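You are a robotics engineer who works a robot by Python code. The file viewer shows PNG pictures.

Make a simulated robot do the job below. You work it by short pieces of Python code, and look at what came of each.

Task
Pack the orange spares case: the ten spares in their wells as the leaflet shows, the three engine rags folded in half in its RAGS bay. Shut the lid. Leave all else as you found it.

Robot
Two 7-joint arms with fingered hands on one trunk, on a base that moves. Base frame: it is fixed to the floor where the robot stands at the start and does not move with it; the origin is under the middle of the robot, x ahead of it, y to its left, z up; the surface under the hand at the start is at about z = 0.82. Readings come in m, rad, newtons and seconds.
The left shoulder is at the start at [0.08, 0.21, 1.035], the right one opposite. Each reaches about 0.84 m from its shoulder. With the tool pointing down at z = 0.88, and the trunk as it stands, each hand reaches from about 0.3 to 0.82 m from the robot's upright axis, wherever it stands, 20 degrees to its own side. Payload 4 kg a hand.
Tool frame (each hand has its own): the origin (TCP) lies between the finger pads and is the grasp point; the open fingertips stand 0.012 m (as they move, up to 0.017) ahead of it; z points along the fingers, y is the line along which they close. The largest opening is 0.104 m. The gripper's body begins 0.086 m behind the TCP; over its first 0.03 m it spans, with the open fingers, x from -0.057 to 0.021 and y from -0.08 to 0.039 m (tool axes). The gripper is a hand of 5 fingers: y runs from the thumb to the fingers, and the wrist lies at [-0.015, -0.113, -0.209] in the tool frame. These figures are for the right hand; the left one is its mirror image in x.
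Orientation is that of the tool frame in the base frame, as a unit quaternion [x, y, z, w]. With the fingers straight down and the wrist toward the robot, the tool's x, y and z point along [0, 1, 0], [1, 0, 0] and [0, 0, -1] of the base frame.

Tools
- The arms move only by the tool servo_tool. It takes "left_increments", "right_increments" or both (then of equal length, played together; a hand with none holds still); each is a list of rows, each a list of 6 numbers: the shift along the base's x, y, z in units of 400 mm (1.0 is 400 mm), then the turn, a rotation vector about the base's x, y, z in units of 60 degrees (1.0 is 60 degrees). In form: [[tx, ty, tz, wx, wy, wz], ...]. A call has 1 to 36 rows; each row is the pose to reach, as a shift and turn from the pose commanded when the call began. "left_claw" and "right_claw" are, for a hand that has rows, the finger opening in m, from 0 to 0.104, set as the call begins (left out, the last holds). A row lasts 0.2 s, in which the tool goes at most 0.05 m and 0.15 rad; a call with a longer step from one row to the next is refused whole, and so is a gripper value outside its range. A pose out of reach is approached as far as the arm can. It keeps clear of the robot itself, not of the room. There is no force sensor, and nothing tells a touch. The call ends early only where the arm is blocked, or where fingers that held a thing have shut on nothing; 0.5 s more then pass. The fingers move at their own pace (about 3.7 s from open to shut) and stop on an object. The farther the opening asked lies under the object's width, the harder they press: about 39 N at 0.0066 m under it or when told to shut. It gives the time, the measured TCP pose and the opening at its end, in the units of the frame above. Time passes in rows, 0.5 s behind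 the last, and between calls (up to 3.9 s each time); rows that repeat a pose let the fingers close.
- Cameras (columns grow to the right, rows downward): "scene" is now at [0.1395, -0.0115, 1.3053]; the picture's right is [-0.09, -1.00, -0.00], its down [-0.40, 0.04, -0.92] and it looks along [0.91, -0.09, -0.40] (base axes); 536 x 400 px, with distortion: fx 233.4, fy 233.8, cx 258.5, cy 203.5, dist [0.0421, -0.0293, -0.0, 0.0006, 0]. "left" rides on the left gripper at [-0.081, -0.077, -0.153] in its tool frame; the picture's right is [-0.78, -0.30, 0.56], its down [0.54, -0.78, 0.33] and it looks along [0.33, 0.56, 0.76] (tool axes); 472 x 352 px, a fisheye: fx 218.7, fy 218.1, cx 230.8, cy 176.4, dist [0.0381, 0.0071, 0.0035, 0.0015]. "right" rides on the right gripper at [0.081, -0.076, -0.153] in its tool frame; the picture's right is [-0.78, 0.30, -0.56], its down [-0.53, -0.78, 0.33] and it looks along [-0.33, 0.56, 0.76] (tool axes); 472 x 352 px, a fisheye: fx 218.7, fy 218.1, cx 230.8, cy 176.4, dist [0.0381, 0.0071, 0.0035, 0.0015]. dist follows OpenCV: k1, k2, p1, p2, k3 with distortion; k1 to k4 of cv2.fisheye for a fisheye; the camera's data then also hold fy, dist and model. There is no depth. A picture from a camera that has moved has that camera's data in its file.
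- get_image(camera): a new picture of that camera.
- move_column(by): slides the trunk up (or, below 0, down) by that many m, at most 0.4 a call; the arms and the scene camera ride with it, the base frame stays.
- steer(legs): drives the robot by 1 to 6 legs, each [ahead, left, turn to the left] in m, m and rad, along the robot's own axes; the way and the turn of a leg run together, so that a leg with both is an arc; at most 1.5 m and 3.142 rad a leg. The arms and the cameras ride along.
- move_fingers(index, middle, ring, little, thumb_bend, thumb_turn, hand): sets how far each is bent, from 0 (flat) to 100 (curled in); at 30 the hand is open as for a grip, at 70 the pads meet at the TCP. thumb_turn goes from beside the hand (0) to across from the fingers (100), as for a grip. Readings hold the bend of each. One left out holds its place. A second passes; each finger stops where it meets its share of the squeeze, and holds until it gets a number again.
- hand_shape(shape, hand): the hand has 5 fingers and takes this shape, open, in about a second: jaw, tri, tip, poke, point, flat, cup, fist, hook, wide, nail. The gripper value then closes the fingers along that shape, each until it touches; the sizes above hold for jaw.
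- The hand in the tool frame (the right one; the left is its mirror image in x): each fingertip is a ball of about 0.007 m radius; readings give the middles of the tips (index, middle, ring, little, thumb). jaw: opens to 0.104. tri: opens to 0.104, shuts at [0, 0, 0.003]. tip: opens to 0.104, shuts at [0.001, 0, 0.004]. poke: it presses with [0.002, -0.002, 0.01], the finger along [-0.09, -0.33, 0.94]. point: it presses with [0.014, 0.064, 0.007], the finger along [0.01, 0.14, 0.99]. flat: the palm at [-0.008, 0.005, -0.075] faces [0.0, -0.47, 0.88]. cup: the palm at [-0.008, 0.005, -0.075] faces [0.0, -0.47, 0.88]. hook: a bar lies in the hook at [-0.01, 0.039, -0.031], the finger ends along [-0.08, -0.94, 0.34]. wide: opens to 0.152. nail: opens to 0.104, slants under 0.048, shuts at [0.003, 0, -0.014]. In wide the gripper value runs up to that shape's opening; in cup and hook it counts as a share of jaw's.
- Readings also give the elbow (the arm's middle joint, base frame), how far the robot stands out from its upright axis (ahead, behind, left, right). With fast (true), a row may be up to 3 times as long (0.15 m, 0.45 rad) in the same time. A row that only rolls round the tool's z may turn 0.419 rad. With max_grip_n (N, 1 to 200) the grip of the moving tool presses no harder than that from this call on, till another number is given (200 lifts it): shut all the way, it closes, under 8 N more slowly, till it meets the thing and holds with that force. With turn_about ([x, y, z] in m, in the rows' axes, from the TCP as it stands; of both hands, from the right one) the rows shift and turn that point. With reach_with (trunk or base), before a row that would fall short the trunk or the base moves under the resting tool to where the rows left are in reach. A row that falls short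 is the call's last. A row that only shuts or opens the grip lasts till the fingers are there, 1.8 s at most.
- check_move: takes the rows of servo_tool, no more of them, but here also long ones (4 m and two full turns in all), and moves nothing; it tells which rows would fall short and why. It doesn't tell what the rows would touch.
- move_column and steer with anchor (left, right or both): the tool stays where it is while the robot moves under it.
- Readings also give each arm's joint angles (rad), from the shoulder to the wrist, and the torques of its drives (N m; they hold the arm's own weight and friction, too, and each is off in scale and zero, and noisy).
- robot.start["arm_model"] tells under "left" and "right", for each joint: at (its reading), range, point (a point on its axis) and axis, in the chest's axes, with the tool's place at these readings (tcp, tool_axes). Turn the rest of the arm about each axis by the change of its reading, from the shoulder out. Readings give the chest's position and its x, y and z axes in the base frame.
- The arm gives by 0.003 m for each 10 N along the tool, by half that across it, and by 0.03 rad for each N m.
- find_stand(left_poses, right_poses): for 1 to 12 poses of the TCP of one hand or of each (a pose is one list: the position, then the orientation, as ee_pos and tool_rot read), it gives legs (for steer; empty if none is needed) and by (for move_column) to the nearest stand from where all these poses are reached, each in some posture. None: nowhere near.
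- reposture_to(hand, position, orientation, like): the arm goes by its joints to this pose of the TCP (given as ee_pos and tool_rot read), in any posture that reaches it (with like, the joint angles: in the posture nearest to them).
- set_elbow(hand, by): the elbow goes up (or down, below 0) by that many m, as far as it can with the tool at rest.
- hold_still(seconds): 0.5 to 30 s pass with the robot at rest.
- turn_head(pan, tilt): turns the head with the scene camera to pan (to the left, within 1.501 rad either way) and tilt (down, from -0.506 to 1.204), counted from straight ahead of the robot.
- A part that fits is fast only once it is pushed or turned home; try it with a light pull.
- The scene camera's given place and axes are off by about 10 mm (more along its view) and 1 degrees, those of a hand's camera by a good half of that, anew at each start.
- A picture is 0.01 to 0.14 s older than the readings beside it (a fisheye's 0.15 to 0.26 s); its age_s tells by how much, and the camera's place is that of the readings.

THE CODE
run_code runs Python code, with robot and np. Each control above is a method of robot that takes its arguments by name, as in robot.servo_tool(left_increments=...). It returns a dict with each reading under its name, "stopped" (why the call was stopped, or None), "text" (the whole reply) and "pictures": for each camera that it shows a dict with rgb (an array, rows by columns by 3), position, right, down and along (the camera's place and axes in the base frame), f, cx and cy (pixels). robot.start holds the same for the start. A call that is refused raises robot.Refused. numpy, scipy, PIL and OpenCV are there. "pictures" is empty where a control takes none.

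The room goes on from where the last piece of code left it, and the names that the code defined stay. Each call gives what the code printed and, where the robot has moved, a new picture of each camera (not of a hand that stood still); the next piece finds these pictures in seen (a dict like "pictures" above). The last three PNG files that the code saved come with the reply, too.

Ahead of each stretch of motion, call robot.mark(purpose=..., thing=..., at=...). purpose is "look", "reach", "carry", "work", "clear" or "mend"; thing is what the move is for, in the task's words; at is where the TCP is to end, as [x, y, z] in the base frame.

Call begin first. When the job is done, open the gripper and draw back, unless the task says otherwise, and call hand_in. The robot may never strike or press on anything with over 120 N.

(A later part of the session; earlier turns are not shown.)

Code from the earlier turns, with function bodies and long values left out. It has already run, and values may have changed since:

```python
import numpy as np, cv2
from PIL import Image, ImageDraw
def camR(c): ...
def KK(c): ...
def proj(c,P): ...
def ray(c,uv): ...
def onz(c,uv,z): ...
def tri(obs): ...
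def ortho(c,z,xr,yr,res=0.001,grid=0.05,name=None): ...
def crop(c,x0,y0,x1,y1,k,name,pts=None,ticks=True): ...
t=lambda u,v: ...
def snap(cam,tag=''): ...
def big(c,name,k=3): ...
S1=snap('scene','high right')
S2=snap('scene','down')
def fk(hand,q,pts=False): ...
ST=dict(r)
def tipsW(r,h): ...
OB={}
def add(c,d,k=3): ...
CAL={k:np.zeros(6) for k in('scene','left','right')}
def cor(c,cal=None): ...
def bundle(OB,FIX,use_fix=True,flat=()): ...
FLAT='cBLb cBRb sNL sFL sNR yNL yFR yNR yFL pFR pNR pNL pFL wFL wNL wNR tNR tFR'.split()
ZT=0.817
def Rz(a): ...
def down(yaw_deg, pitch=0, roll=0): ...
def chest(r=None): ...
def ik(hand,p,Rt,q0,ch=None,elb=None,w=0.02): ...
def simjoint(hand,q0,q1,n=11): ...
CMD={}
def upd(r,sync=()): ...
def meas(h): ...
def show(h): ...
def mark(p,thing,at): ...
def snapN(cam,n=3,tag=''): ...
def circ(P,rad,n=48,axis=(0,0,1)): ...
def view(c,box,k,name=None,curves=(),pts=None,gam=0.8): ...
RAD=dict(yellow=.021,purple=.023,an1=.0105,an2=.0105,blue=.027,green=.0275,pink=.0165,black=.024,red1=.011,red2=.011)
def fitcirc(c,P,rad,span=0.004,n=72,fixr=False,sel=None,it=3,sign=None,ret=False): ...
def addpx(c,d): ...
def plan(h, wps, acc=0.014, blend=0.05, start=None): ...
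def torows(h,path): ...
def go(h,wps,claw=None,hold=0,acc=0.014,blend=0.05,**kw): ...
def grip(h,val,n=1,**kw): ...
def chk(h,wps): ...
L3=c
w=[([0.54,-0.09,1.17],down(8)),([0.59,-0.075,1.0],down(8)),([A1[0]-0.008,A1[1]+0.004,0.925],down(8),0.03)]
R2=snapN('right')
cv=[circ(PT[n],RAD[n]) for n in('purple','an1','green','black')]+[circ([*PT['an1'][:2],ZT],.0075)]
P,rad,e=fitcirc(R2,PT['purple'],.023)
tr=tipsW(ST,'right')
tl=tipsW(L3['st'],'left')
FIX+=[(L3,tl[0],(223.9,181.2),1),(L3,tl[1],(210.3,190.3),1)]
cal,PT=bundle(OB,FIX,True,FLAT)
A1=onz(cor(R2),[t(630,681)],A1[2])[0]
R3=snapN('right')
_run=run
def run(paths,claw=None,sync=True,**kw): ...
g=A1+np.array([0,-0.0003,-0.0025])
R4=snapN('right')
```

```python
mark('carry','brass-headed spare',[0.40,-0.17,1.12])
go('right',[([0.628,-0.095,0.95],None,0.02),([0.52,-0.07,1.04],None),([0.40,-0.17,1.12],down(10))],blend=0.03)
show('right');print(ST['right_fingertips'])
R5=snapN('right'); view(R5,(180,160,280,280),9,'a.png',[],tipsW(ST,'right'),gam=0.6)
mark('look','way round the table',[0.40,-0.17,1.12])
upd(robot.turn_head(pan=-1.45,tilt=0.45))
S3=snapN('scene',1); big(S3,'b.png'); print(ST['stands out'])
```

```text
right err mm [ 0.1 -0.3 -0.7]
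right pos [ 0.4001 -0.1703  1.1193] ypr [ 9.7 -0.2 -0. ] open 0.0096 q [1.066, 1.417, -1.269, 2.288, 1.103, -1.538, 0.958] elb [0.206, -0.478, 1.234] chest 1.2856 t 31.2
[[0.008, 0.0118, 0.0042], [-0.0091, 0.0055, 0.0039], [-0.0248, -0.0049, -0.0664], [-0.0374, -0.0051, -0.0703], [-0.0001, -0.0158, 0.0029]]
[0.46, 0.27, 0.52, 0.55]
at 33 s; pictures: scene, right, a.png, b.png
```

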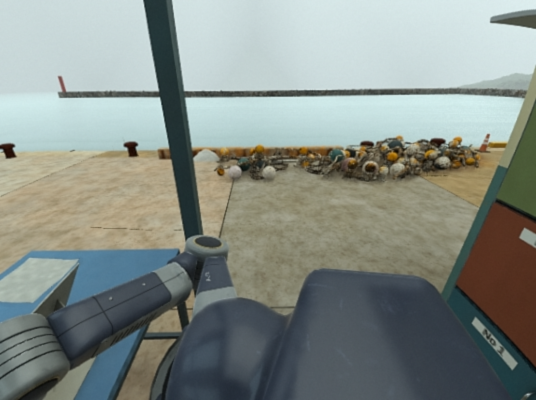

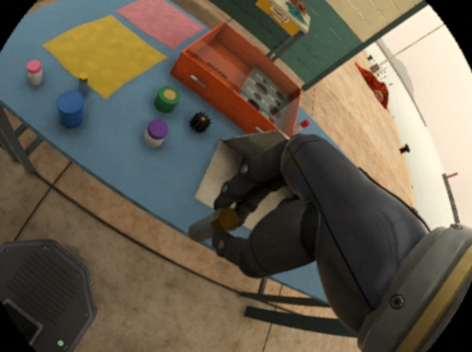

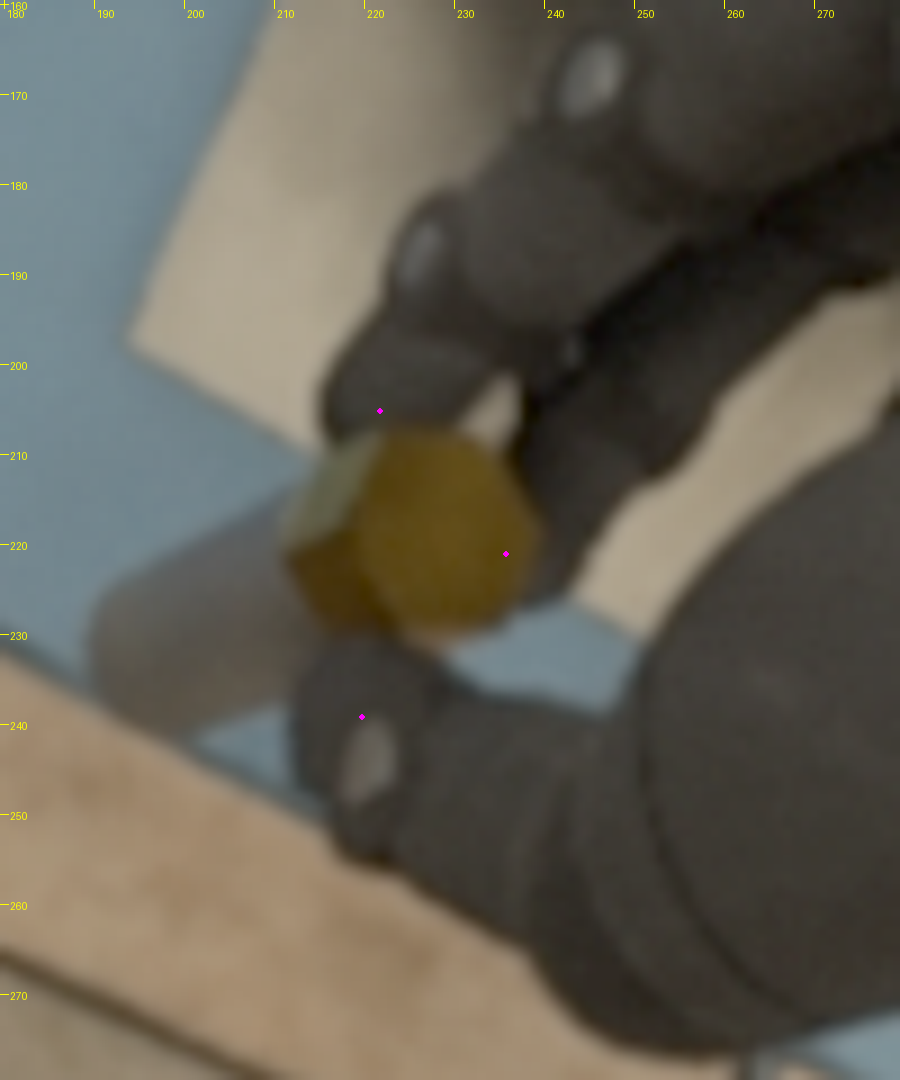

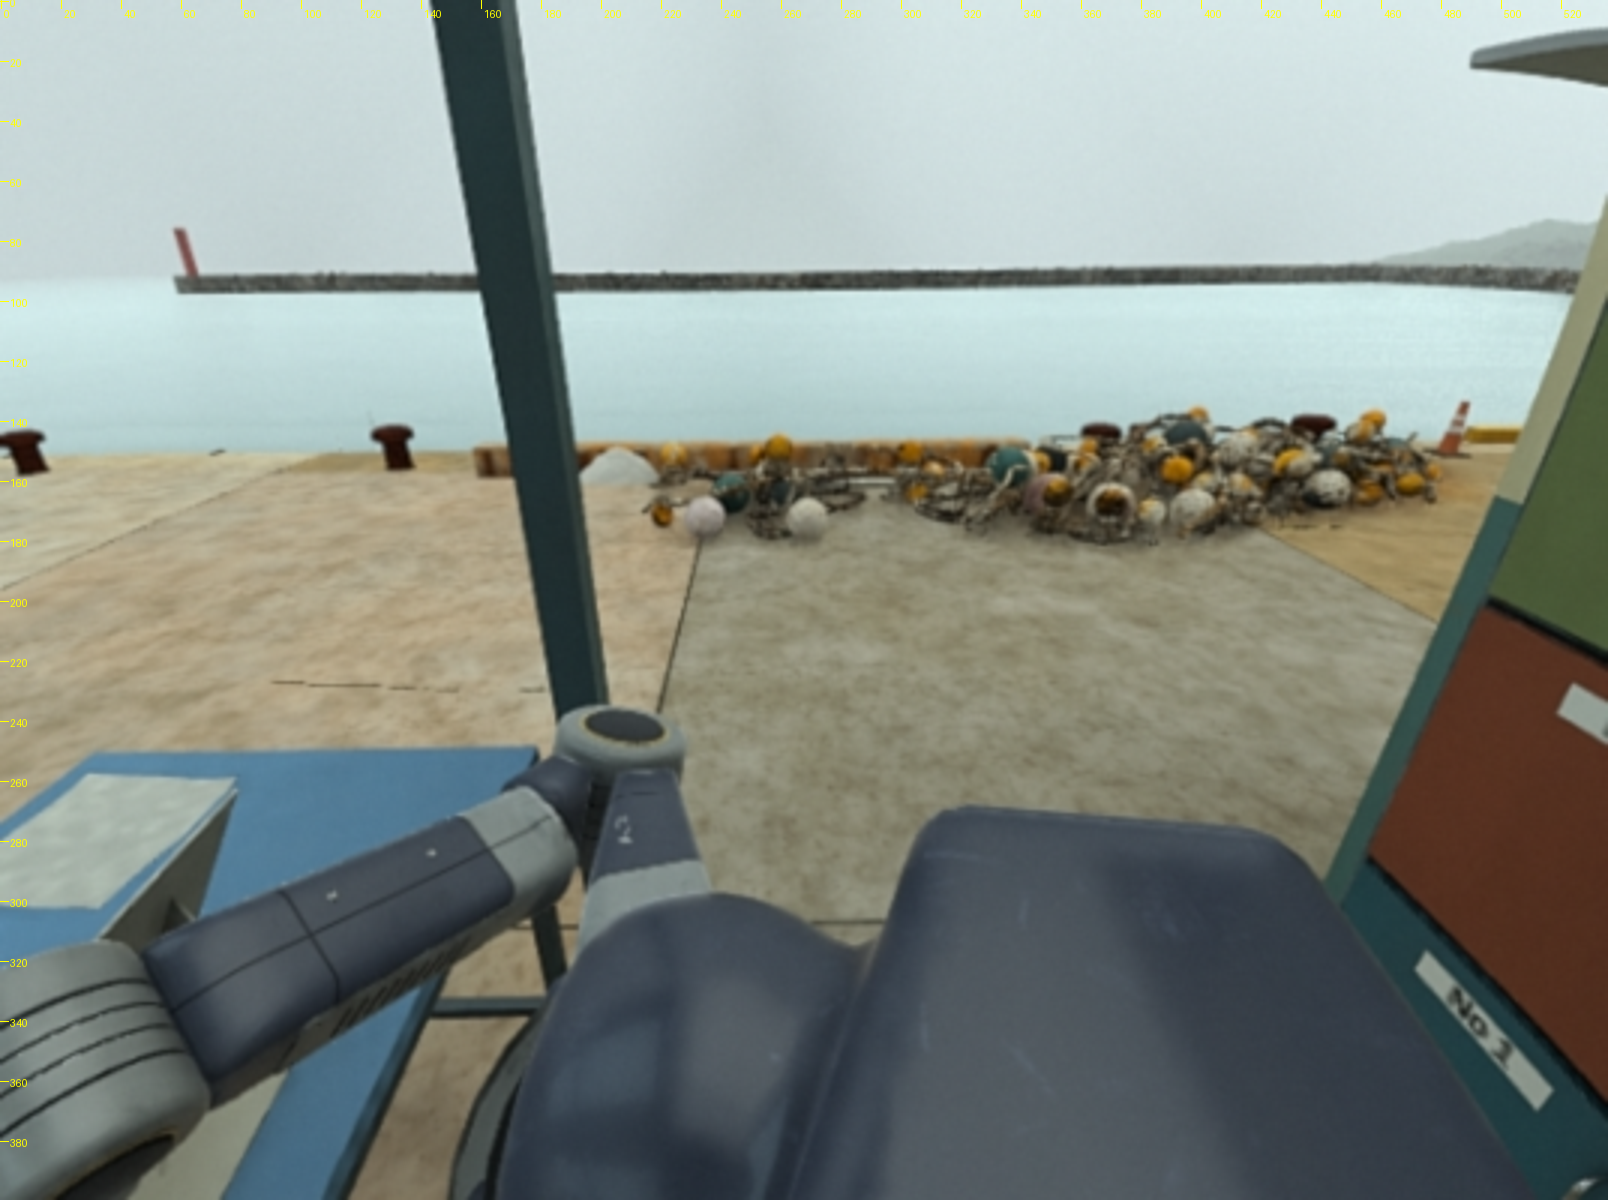

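```python
print(ST['right_fingertips'],ST['right_opening'],ST['right_bend'])
R6=snapN('right'); 
Image.fromarray(np.hstack([np.array(view(c,(180,180,260,270),6,None,gam=0.6)) for c in (R4,R5,R6)])).save('a.png')
TH=0.128
def ab(P): P=np.atleast_2d(P); return np.c_[P[:,0]*np.cos(TH)+P[:,1]*np.sin(TH),-P[:,0]*np.sin(TH)+P[:,1]*np.cos(TH),P[:,2:]]
def xy(a,b,z=0.): return np.array([a*np.cos(TH)-b*np.sin(TH),a*np.sin(TH)+b*np.cos(TH),z])
for n in 'cBLb cBRb cFLt cFRt tNR tFR sNL sFL sTL sTR yellow purple green black blue an2 pink red1 red2 yNL yNR yFL yFR pNL pNR pFL pFR wFL wNL wNR leg'.split(): print(n,ab(PT[n])[0])
c=cor(S3); print('cam',ab(c['position']))
for uv in ([1325,880],[1497,498],[1370,858],[1607,1090],[1487,600],[1607,655]):
    d=ab(ray(c,t(*uv)))[0]; o=ab(c['position'])[0]; print(uv,d,[ (o+d*((b-o[1])/d[1])).round(2) for b in(-1.15,)],[ (o+d*((a-o[0])/d[0])).round(2) for a in(-0.8,)])
print('post',ab(onz(cor(S1),[[356,284]],0)),ab(onz(cor(S2),[t(1283,665)],0)))
print('floor joint',ab(onz(c,[t(840,921)],0)))
```

```text
[[0.0104, 0.011, 0.0044], [-0.0084, 0.0067, 0.0042], [-0.0248, -0.0049, -0.0664], [-0.0374, -0.0051, -0.0703], [0.001, -0.0166, 0.0028]] 0.009 [66.0, 70.0, 100.0, 100.0, 63.0, 100.0]
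cBLb [ 0.8059 -0.0209  0.8209]
cBRb [ 0.8069 -0.4252  0.8194]
cFLt [ 1.125  -0.0204  0.9116]
cFRt [ 1.127  -0.4221  0.9109]
tNR [ 0.4455 -1.0944  0.82  ]
tFR [ 1.1943 -1.0804  0.8198]
sNL [ 0.5219 -0.2649  0.8202]
sFL [ 0.712  -0.2561  0.8218]
sTL [ 0.5666 -0.2641  1.0807]
sTR [ 0.5994 -0.7007  1.0645]
yellow [ 0.5167 -0.1496  0.8738]
purple [ 0.5902 -0.1069  0.864 ]
green [ 0.696  -0.0726  0.8626]
black [ 0.704  -0.1784  0.8558]
blue [0.5063 0.0685 0.8802]
an2 [0.5787 0.1013 0.8728]
pink [0.5298 0.2127 0.8668]
red1 [ 0.9959 -0.4951  0.8919]
red2 [ 0.8782 -0.4892  0.8966]
yNL [0.6187 0.3026 0.8196]
yNR [0.6017 0.0449 0.8207]
yFL [0.879  0.2829 0.8202]
yFR [0.8609 0.026  0.8215]
pNL [0.9051 0.2926 0.8201]
pNR [0.9133 0.0365 0.8203]
pFL [1.1655 0.2979 0.8203]
pFR [1.169  0.0376 0.82  ]
wFL [ 1.1683 -0.7805  0.8198]
wNL [ 0.9068 -0.7652  0.8201]
wNR [ 0.8983 -1.0224  0.8203]
leg [ 2.4856 -0.4332  0.0289]
cam [[ 0.0327 -0.1059  1.5574]]
[1325, 880] [-0.5835 -0.5535 -0.5943] [array([-1.07, -1.15,  0.44])] [array([-0.8 , -0.9 ,  0.71])]
[1497, 498] [-0.7104 -0.6714 -0.211 ] [array([-1.07, -1.15,  1.23])] [array([-0.8 , -0.89,  1.31])]
[1370, 858] [-0.6178 -0.551  -0.561 ] [array([-1.14, -1.15,  0.49])] [array([-0.8 , -0.85,  0.8 ])]
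[1607, 1090] [-0.704  -0.3373 -0.625 ] [array([-2.15, -1.15, -0.38])] [array([-0.8 , -0.5 ,  0.82])]
[1487, 600] [-0.7086 -0.6363 -0.3051] [array([-1.13, -1.15,  1.06])] [array([-0.8 , -0.85,  1.2 ])]
[1607, 655] [-0.7636 -0.5581 -0.3248] [array([-1.4 , -1.15,  0.95])] [array([-0.8 , -0.71,  1.2 ])]
post [[ 0.3843 -1.1623  0.    ]] [[ 0.3874 -1.1513  0.    ]]
floor joint [[-0.131  -1.4279  0.    ]]
at 33 s; pictures: a.png
```

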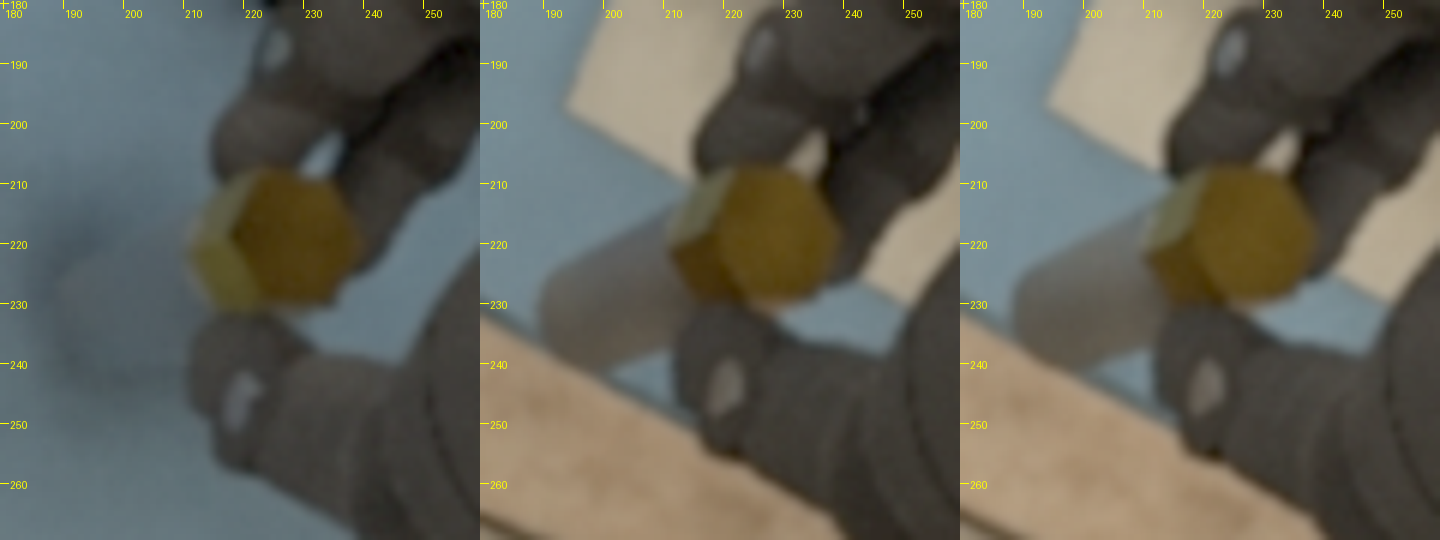

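```python
mark('carry','yellow and brass-headed spares, round to the front of the case',xy(1.2,-0.5,1.12))
r=upd(robot.steer(legs=[[-0.25,-0.6,0.128],[0,-0.62,0],[0,-1.1,np.pi/2]]),('left','right'))
print(r['text'])
x,y,hd=ST['robot x, y, heading']; print(ab([x,y,0]),hd-TH)
R7=snapN('right'); 
Image.fromarray(np.hstack([np.array(view(c,(180,180,260,270),6,None,gam=0.6)) for c in (R5,R6,R7)])).save('a.png')
```

```text
time_s: 45.6
left_ee_pos: [0.392, -1.4616, 1.1194]
left_tool_rot: [0.068, 0.998, 0.002, 0.0]
left_opening: 0.0333
left_shape: tri
left_bend: [56.0, 58.0, 100.0, 100.0, 56.0, 100.0]
left_fingertips: [[-0.0095, 0.0239, 0.0041], [0.0098, 0.0231, 0.0041], [0.0248, -0.0041, -0.0654], [0.037, -0.0061, -0.0694], [0.0001, -0.0259, 0.003]]
left_joint angles: [1.077, 1.066, -1.035, 2.267, 1.026, -1.754, 0.548]
left_joint torques: [-0.37, 8.83, 3.58, -0.31, -0.25, 0.82, -0.2]
left_elbow: [0.176, -1.704, 1.132]
right_ee_pos: [0.7587, -1.4152, 1.12]
right_tool_rot: [-0.148, 0.989, 0.0, 0.002]
right_opening: 0.009
right_shape: tri
right_bend: [66.0, 70.0, 100.0, 100.0, 63.0, 100.0]
right_fingertips: [[0.0093, 0.0117, 0.0043], [-0.0088, 0.0061, 0.0033], [-0.0248, -0.0049, -0.0664], [-0.0374, -0.0051, -0.0703], [0.001, -0.0166, 0.0028]]
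right_joint angles: [1.061, 1.422, -1.267, 2.286, 1.107, -1.543, 0.96]
right_joint torques: [0.11, 6.11, 3.0, -0.44, -0.89, 0.42, -0.08]
right_elbow: [1.088, -1.567, 1.235]
trunk travel left (down, up): [-0.661, 0.179]
robot x, y, heading: [0.6443, -1.8336, 1.694]
stands out: [0.46, 0.27, 0.52, 0.55]
chest position: [0.6398, -1.8305, 1.2856]
chest axes: [[-0.126, 0.992, -0.0021], [-0.992, -0.126, -0.0004], [-0.0006, 0.0021, 1.0]]
head pan, tilt: [-1.449, 0.45]
cut short: leg 3
[[ 0.405  -1.9008  0.    ]] 1.5659999999999998
at 46 s; pictures: scene, right, left, a.png
```

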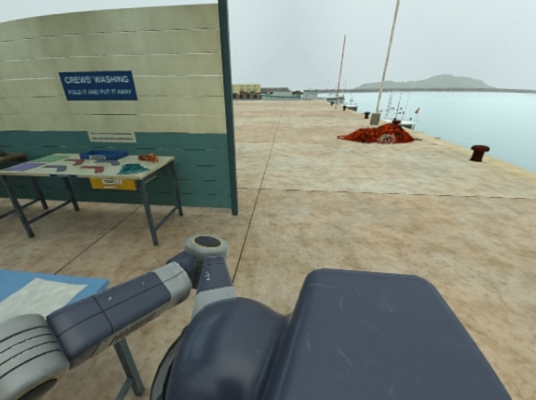

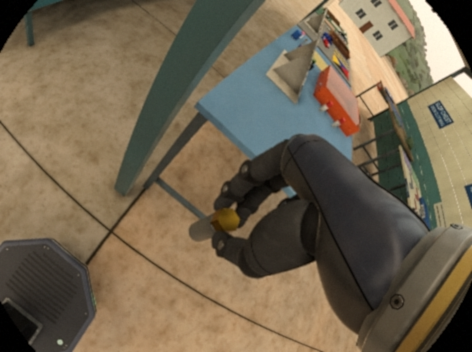

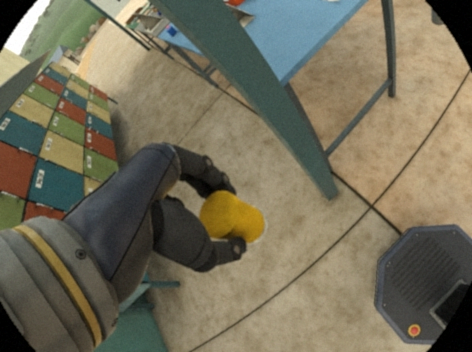

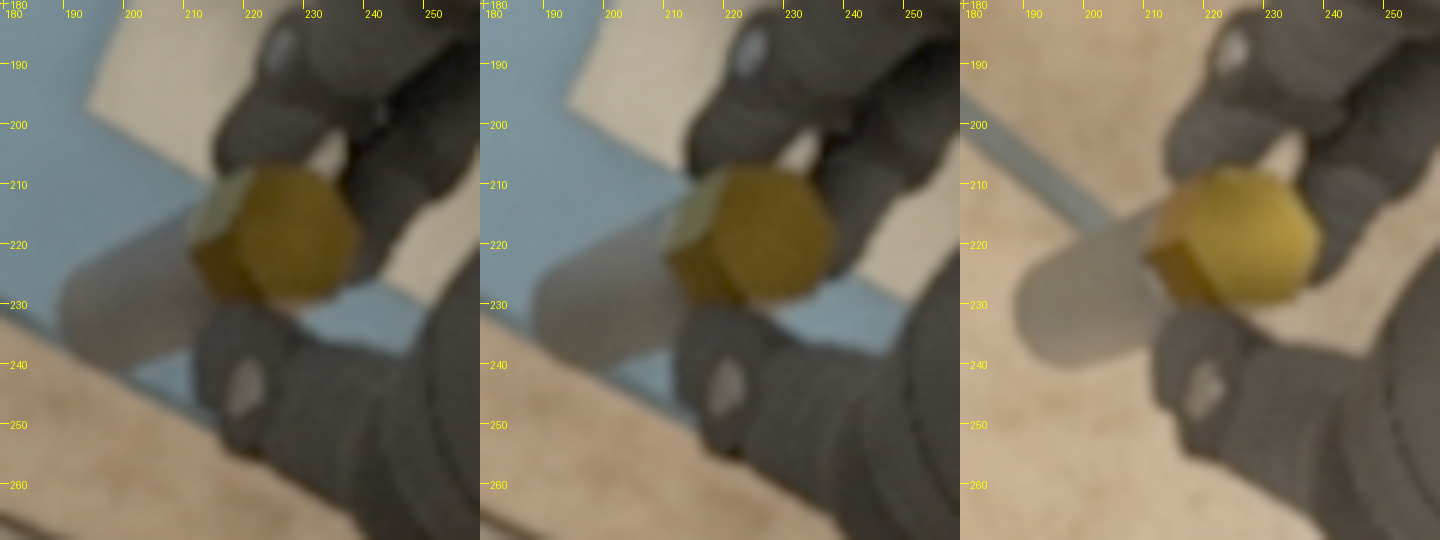

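```python
print([ (n,proj(cor(R7),PT[n])[0].round(1)) for n in('tNR','sNR','sNL')])
r=upd(robot.steer(legs=[[0.1,-0.7,0],[0,-0.97,1.575],[0.2,-0.95,0]]),('left','right'))
print(r['text'][-200:])
def where():
    x,y,hd=ST['robot x, y, heading']; print('stand a,b',ab([x,y,0])[0,:2],'heading',np.degrees(hd-TH)%360)
where()
mark('look','leaflet and case',ST['left_ee_pos'])
upd(robot.turn_head(pan=0.1,tilt=0.8))
S4=snapN('scene'); L6=snapN('left'); R8=snapN('right')
al=np.array(list(PT.values()))
for c,n in((S4,'a'),(L6,'b'),(R8,'c')): view(c,(0,0,c['rgb'].shape[1],c['rgb'].shape[0]),3,n+'.png',pts=al,gam=1)
```

```text
[('tNR', array([201.5, 100.2])), ('sNR', array([267.1,  75. ])), ('sNL', array([285.7,  50.1]))]
, 0.27, 0.52, 0.55]
chest position: [1.4967, -0.05, 1.2856]
chest axes: [[-0.9861, -0.1662, -0.0022], [0.1662, -0.9861, 0.0006], [-0.0023, 0.0002, 1.0]]
head pan, tilt: [-1.449, 0.45]
cut short: leg 2
stand a,b [ 1.4787 -0.2455] heading 182.3830835094448
at 62 s; pictures: scene, right, left, a.png, b.png, c.png
```

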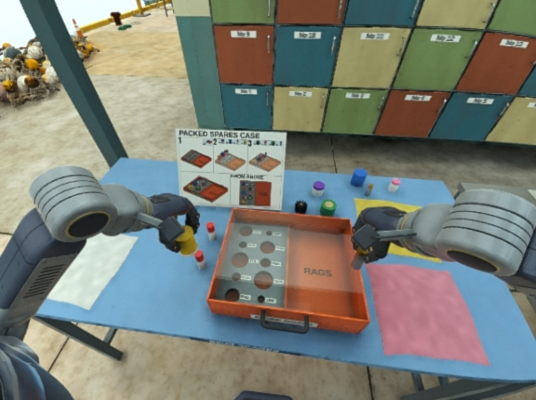

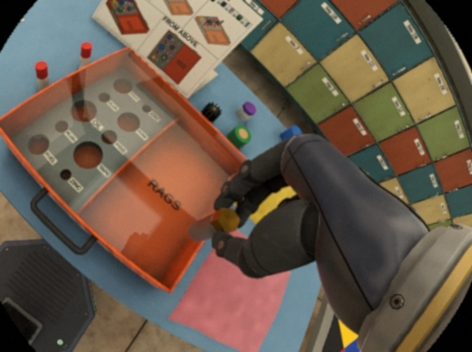

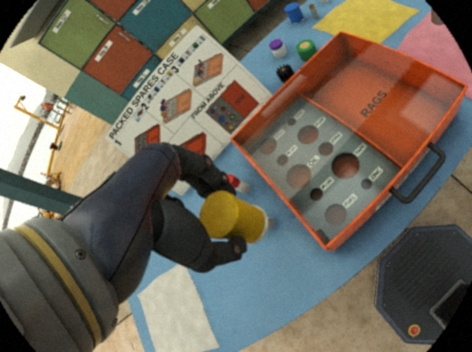

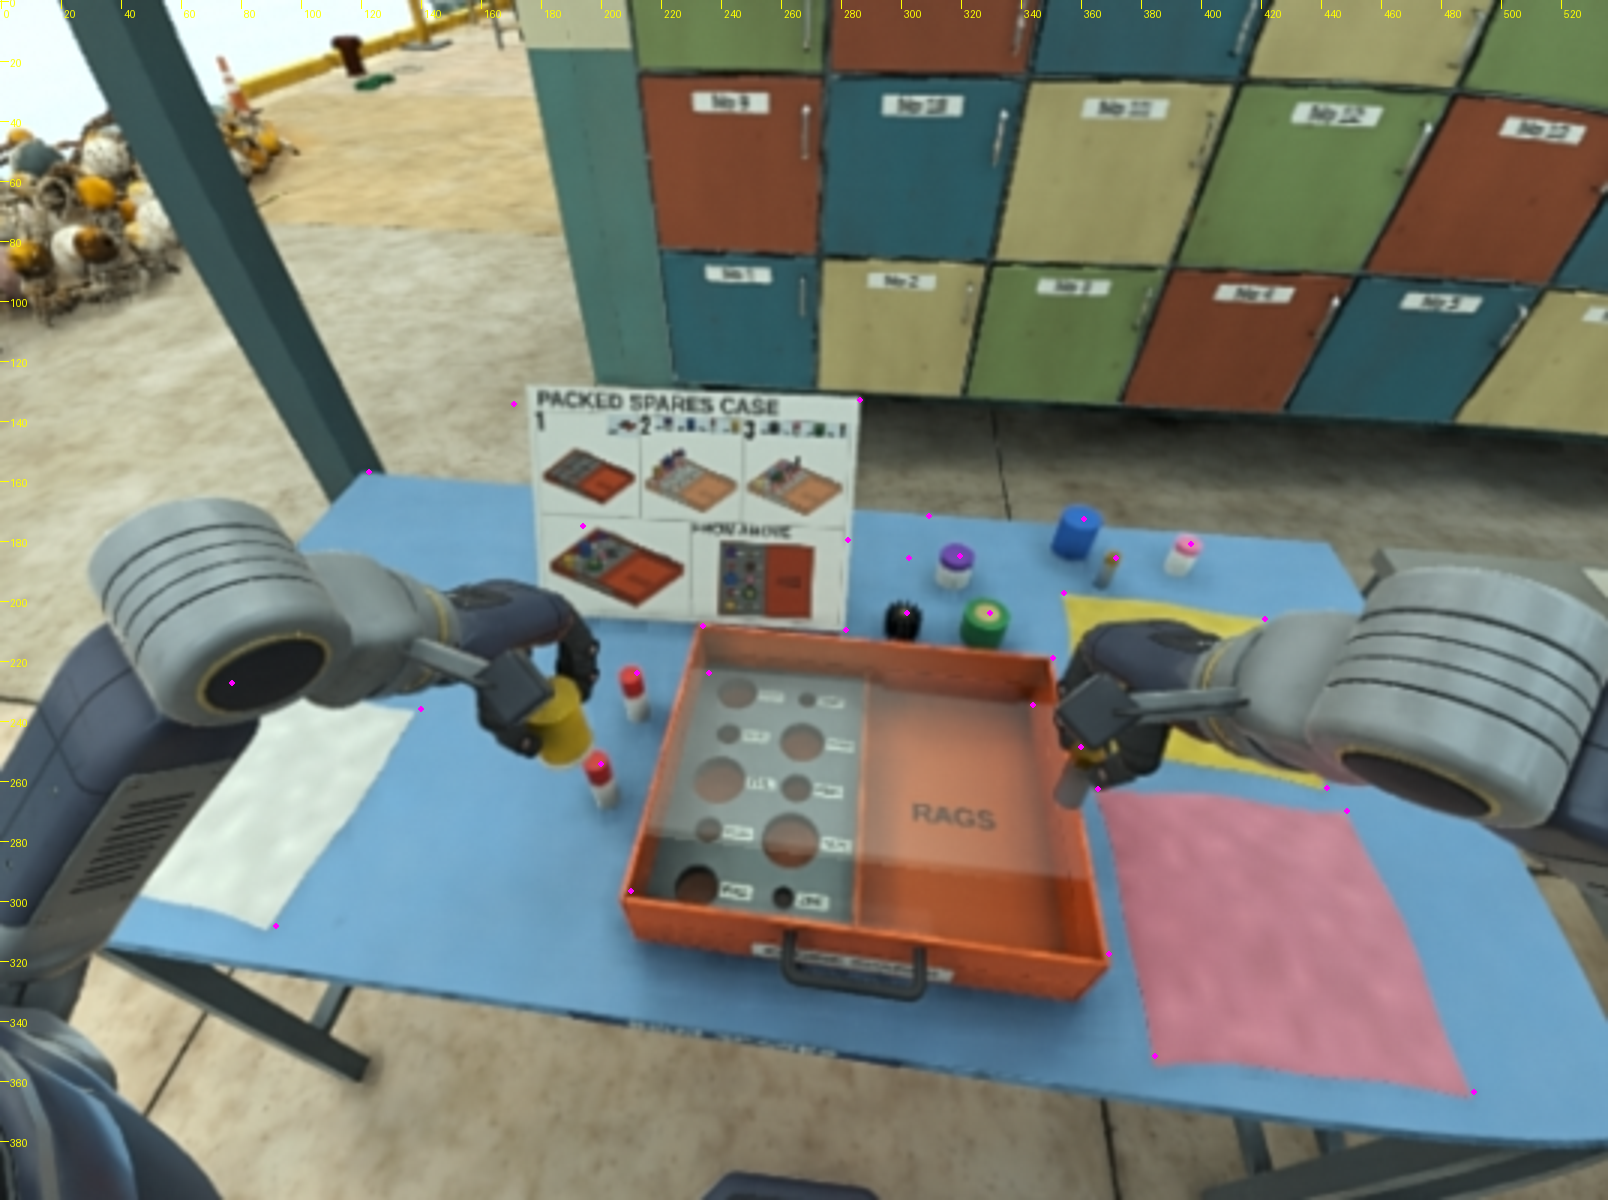

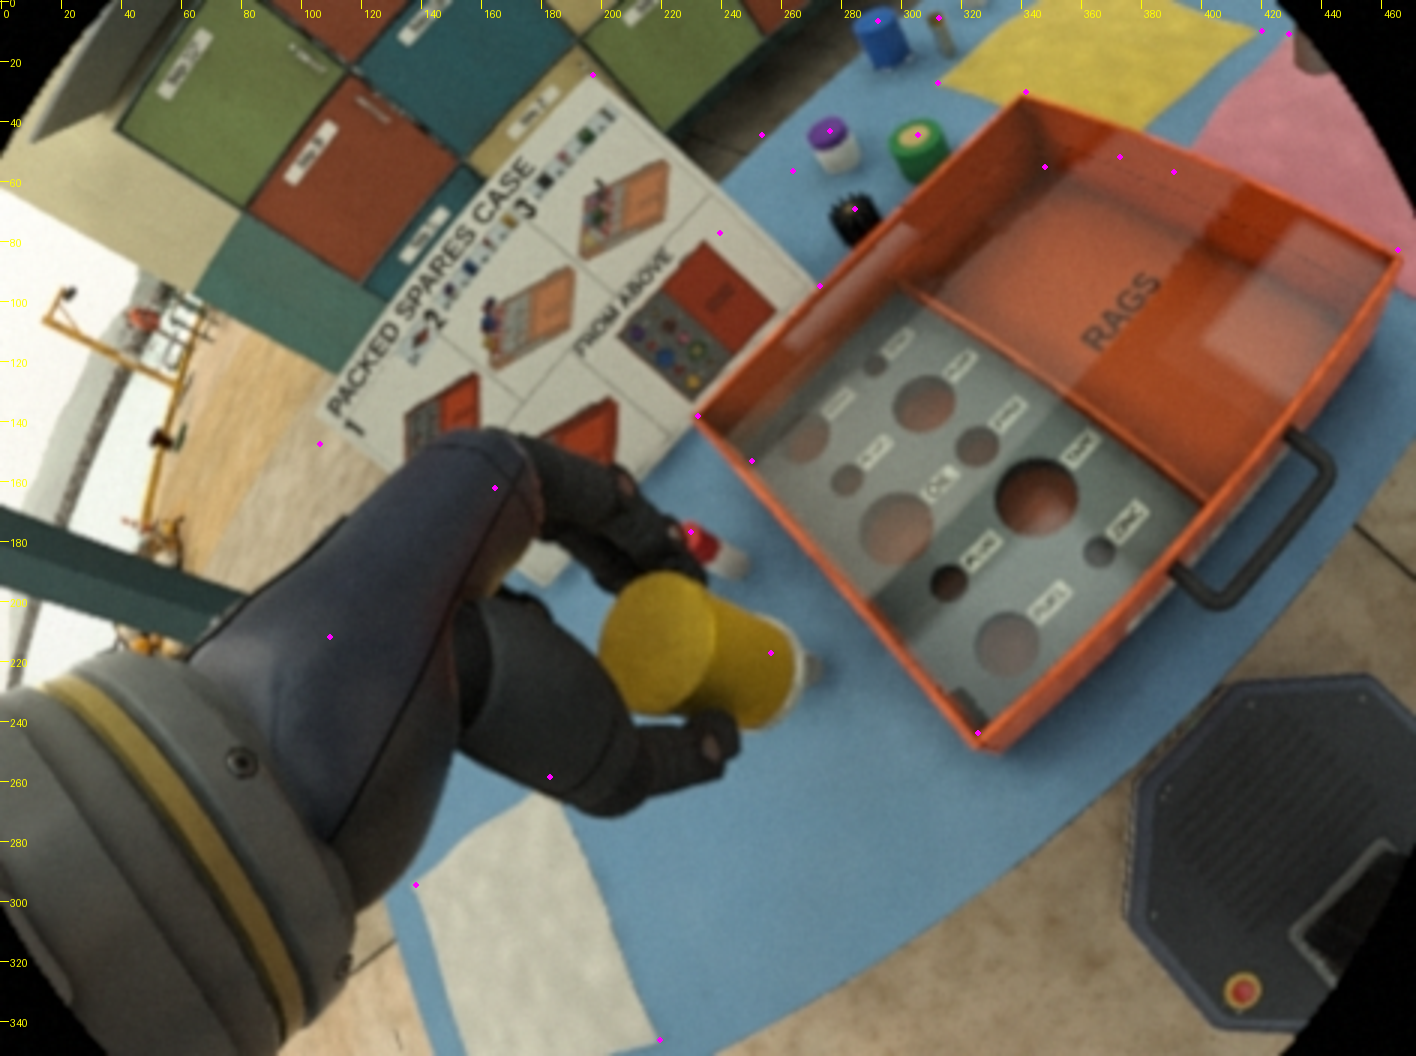

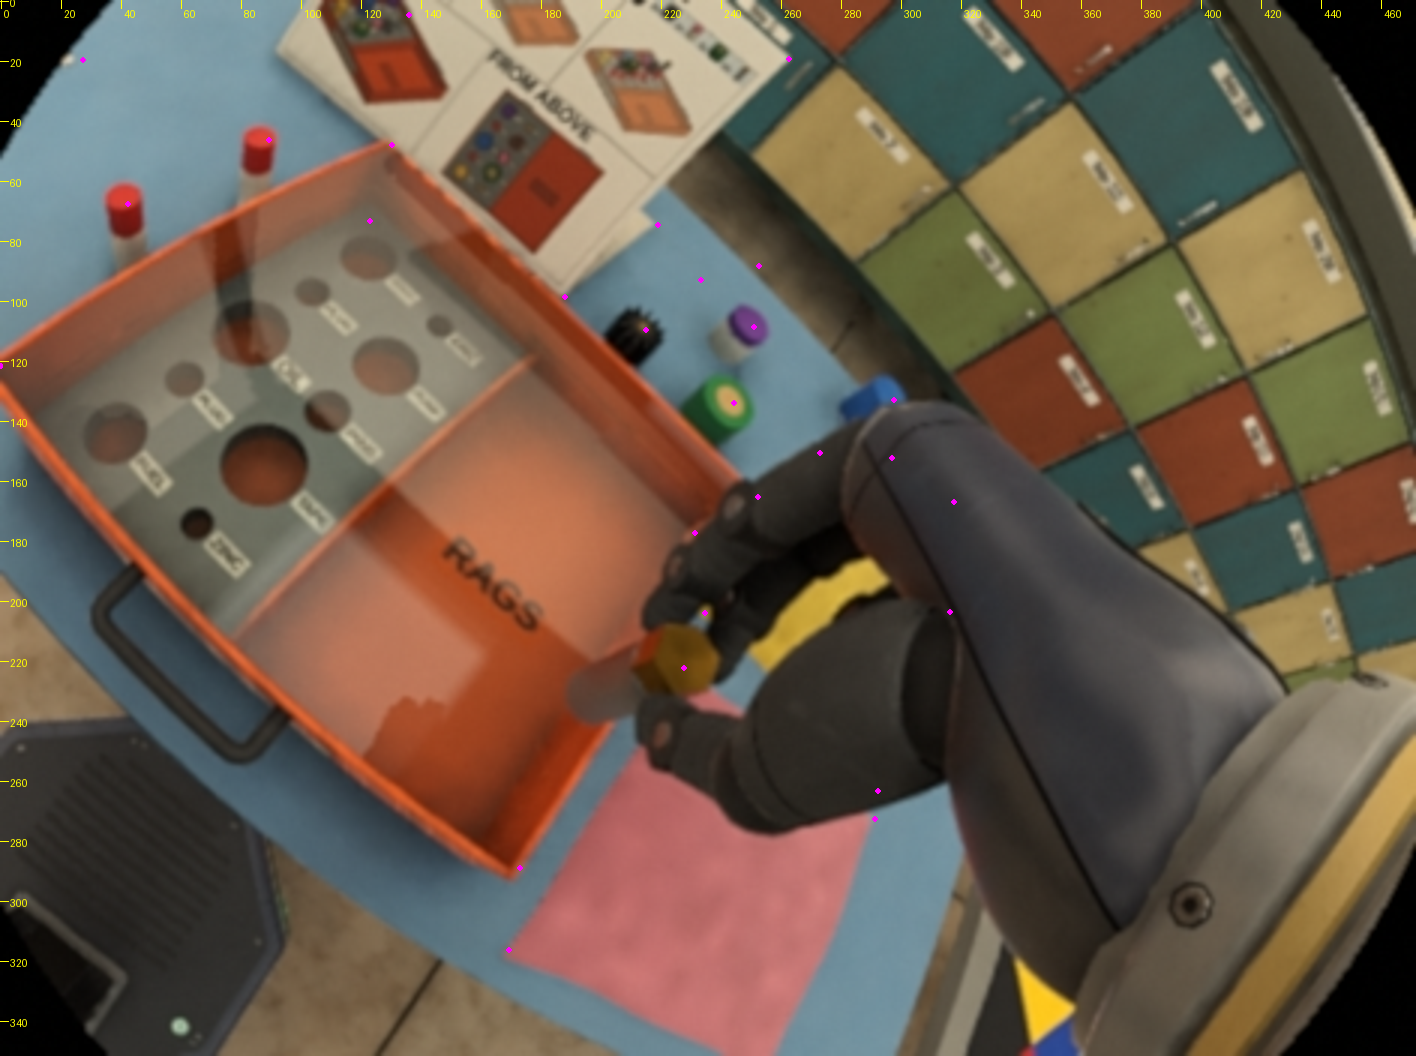

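```python
add(S4,dict(cBRt=(698,624),cBLt=(1054,658),cFLt=(1107,962),cFRt=(622,899),sTL=(861,397),sTR=(527,385),green=(986,611),purple=(956,553),blue=(1080,517),pink=(1188,543),an2=(1112,556),black=(903,612),red1=(596,761),red2=(631,674),yNR=(1063,596),pFR=(1155,1063),pFL=(1468,1096),wFL=(268,929),wNL=(416,711),tNR=(362,473),tFR=(105,946)))
add(L6,dict(cBRt=(694,417),cBLt=(1022,95),cFLt=(1402,258),cFRt=(980,751),sTL=(590,70),sTR=(312,414),green=(915,135),purple=(827,131),black=(852,208),an2=(937,19),yNR=(938,85),wNR=(412,884),wFL=(660,1043)))
add(R8,dict(cBRt=(387,142),cFLt=(513,878),sTL=(789,58),sFL=(561,295),green=(729,400),purple=(748,324),black=(641,327),red1=(124,197),red2=(259,139),pFR=(503,955)))
OB['sTR']=[o for o in OB['sTR']]
cal,PT=bundle(OB,FIX,True,FLAT); CAL.update(cal)
for n in PT: print(n,ab(PT[n])[0],[float(np.abs(proj(cor(c),PT[n])[0]-u).max().round(1)) for c,u in OB[n]])
def unwarp(c,O,ex,ey,w,h):
    U,V=np.meshgrid(np.linspace(0,1,w),np.linspace(0,1,h))
    uv=proj(cor(c),O+U.reshape(-1,1)*ex+V.reshape(-1,1)*ey).astype('float32')
    return cv2.remap(c['rgb'],uv[:,0].reshape(U.shape),uv[:,1].reshape(U.shape),cv2.INTER_CUBIC)
def leaf(c,w=1000): return unwarp(c,PT['sTR'],PT['sTL']-PT['sTR'],PT['sFL']-PT['sTL'],w,int(w*.7))
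Image.fromarray(np.hstack([leaf(L6,800),leaf(R8,800)])).save('a.png')
Image.fromarray(np.hstack([unwarp(c,xy(0.80,-0.44,0.843),xy(0,0.24),xy(0.34,0),720,1020) for c in (L6,R8)])).save('b.png')
crop(S4,200,290,380,360,8,'c.png')
```

```text
rms 2.800538623950801 z 0.8184510081757755 0.0009347985919141856
scene [-0.0005 -0.0035 -0.0058 -0.0038 -0.0028  0.0103] [0.0009 0.001  0.0006 0.001  0.0009 0.0006]
left [ 0.0029 -0.0021 -0.0059  0.0025  0.0076 -0.0011] [0.0005 0.0004 0.0006 0.0009 0.0009 0.0007]
right [ 0.0057 -0.0022  0.0137 -0.008  -0.0113  0.0055] [0.0004 0.0004 0.0007 0.001  0.0009 0.0009]
cBLb [ 0.807  -0.0222  0.8196] [0.3, 0.5, 0.5, 0.6, 0.4, 0.9, 1.6]
cBLt [ 0.8064 -0.0216  0.9089] [1.2, 0.5, 1.0, 1.3, 1.0, 1.3, 1.2, 0.8]
cFLt [ 1.1305 -0.0205  0.9085] [0.3, 0.7, 0.8, 0.2, 0.3, 1.7, 0.2, 0.2, 0.9]
cFRt [ 1.1342 -0.4272  0.9072] [1.9, 0.6, 0.2, 1.1, 0.2, 1.3, 0.3, 0.4, 0.4]
sNL [ 0.5221 -0.2661  0.8191] [0.2, 0.6, 0.2, 0.7, 0.9, 0.1, 0.5, 0.3, 0.8]
sFL [ 0.7127 -0.2577  0.8206] [0.7, 1.3, 0.5, 0.7, 0.5, 0.4, 0.9, 0.2]
sNR [ 0.5416 -0.686   0.8187] [0.2, 0.4, 0.4]
sTL [ 0.5659 -0.2643  1.0813] [0.2, 3.3, 1.9, 7.6, 0.9, 0.6, 1.0, 1.5, 0.5]
yellow [ 0.5168 -0.1504  0.8735] [0.8, 0.5, 0.3, 0.3, 0.4, 0.0, 0.1, 1.3, 0.5]
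green [ 0.696  -0.074   0.8625] [0.1, 0.1, 0.0, 0.5, 0.3, 0.3, 0.3, 0.6, 0.4, 0.3, 1.0]
pink [0.53   0.2118 0.8672] [0.3, 0.1, 0.2, 0.1]
an1 [ 0.6157 -0.1801  0.8745] [0.2, 0.2, 0.1, 0.2, 0.5, 0.4, 0.2, 0.3]
yNL [0.6199 0.3023 0.8186] [0.1, 0.1]
pFR [1.1743 0.0378 0.817 ] [0.2, 0.7, 0.6, 0.2, 0.6, 0.2]
wFL [ 1.1709 -0.7851  0.8173] [0.4, 0.2, 0.0, 0.4, 0.6, 0.4, 0.5]
cBRt [ 0.8072 -0.4274  0.9085] [0.3, 0.4, 0.9, 0.6, 0.3, 0.7, 0.3, 0.4]
cBRb [ 0.8077 -0.4276  0.8178] [0.7, 0.6]
an2 [0.5788 0.1001 0.873 ] [0.1, 0.1, 0.4, 0.5, 0.1, 0.3, 0.1]
purple [ 0.5904 -0.108   0.8637] [0.2, 0.4, 0.4, 0.4, 0.4, 0.3, 0.2, 0.5, 0.8, 0.3, 1.3]
blue [0.5063 0.0676 0.8806] [0.2, 0.3, 0.3, 0.2, 0.4]
black [ 0.7039 -0.1797  0.8557] [0.5, 0.1, 0.2, 0.3, 0.2, 0.4, 0.6, 0.4, 0.6, 0.8]
yFR [0.8622 0.0249 0.8199] [0.3, 0.7, 0.4, 1.1, 1.1]
yNR [0.6029 0.0445 0.8185] [0.2, 0.3, 1.0, 0.3, 0.2, 0.2, 0.7, 1.2, 0.7, 0.1]
yFL [0.8806 0.2822 0.8184] [0.3, 0.4, 0.4]
pNR [0.9146 0.0354 0.8188] [0.9, 0.1, 0.5, 0.5]
red1 [ 0.9947 -0.4978  0.8932] [0.4, 1.6, 1.0, 0.1, 0.6, 0.3, 0.4]
red2 [ 0.8808 -0.4936  0.8938] [0.3, 0.6, 0.7, 0.6, 0.6, 0.4]
pNL [0.9066 0.2914 0.8183] [0.4, 0.6, 0.4]
wNL [ 0.9084 -0.7699  0.8177] [0.1, 0.4, 0.2, 0.2]
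leg [ 2.4894 -0.4384  0.0254] [0.0, 0.0]
post [ 3.3735 -1.192  -0.0229] [0.6, 1.5, 0.3, 0.6]
tFR [ 1.1391 -0.9994  0.8179] [6.7, 6.9, 25.8]
pFL [1.1693 0.2957 0.8171] [0.3, 0.2, 0.3]
tNR [ 0.4457 -1.1026  0.8168] [0.1, 0.9, 0.5]
sTR [ 0.5823 -0.6813  1.0797] [0.0, 0.7, 0.4, 1.0]
wNR [ 0.8956 -1.0246  0.8204] [0.3, 0.2, 0.3]
at 62 s; pictures: a.png, b.png, c.png
```

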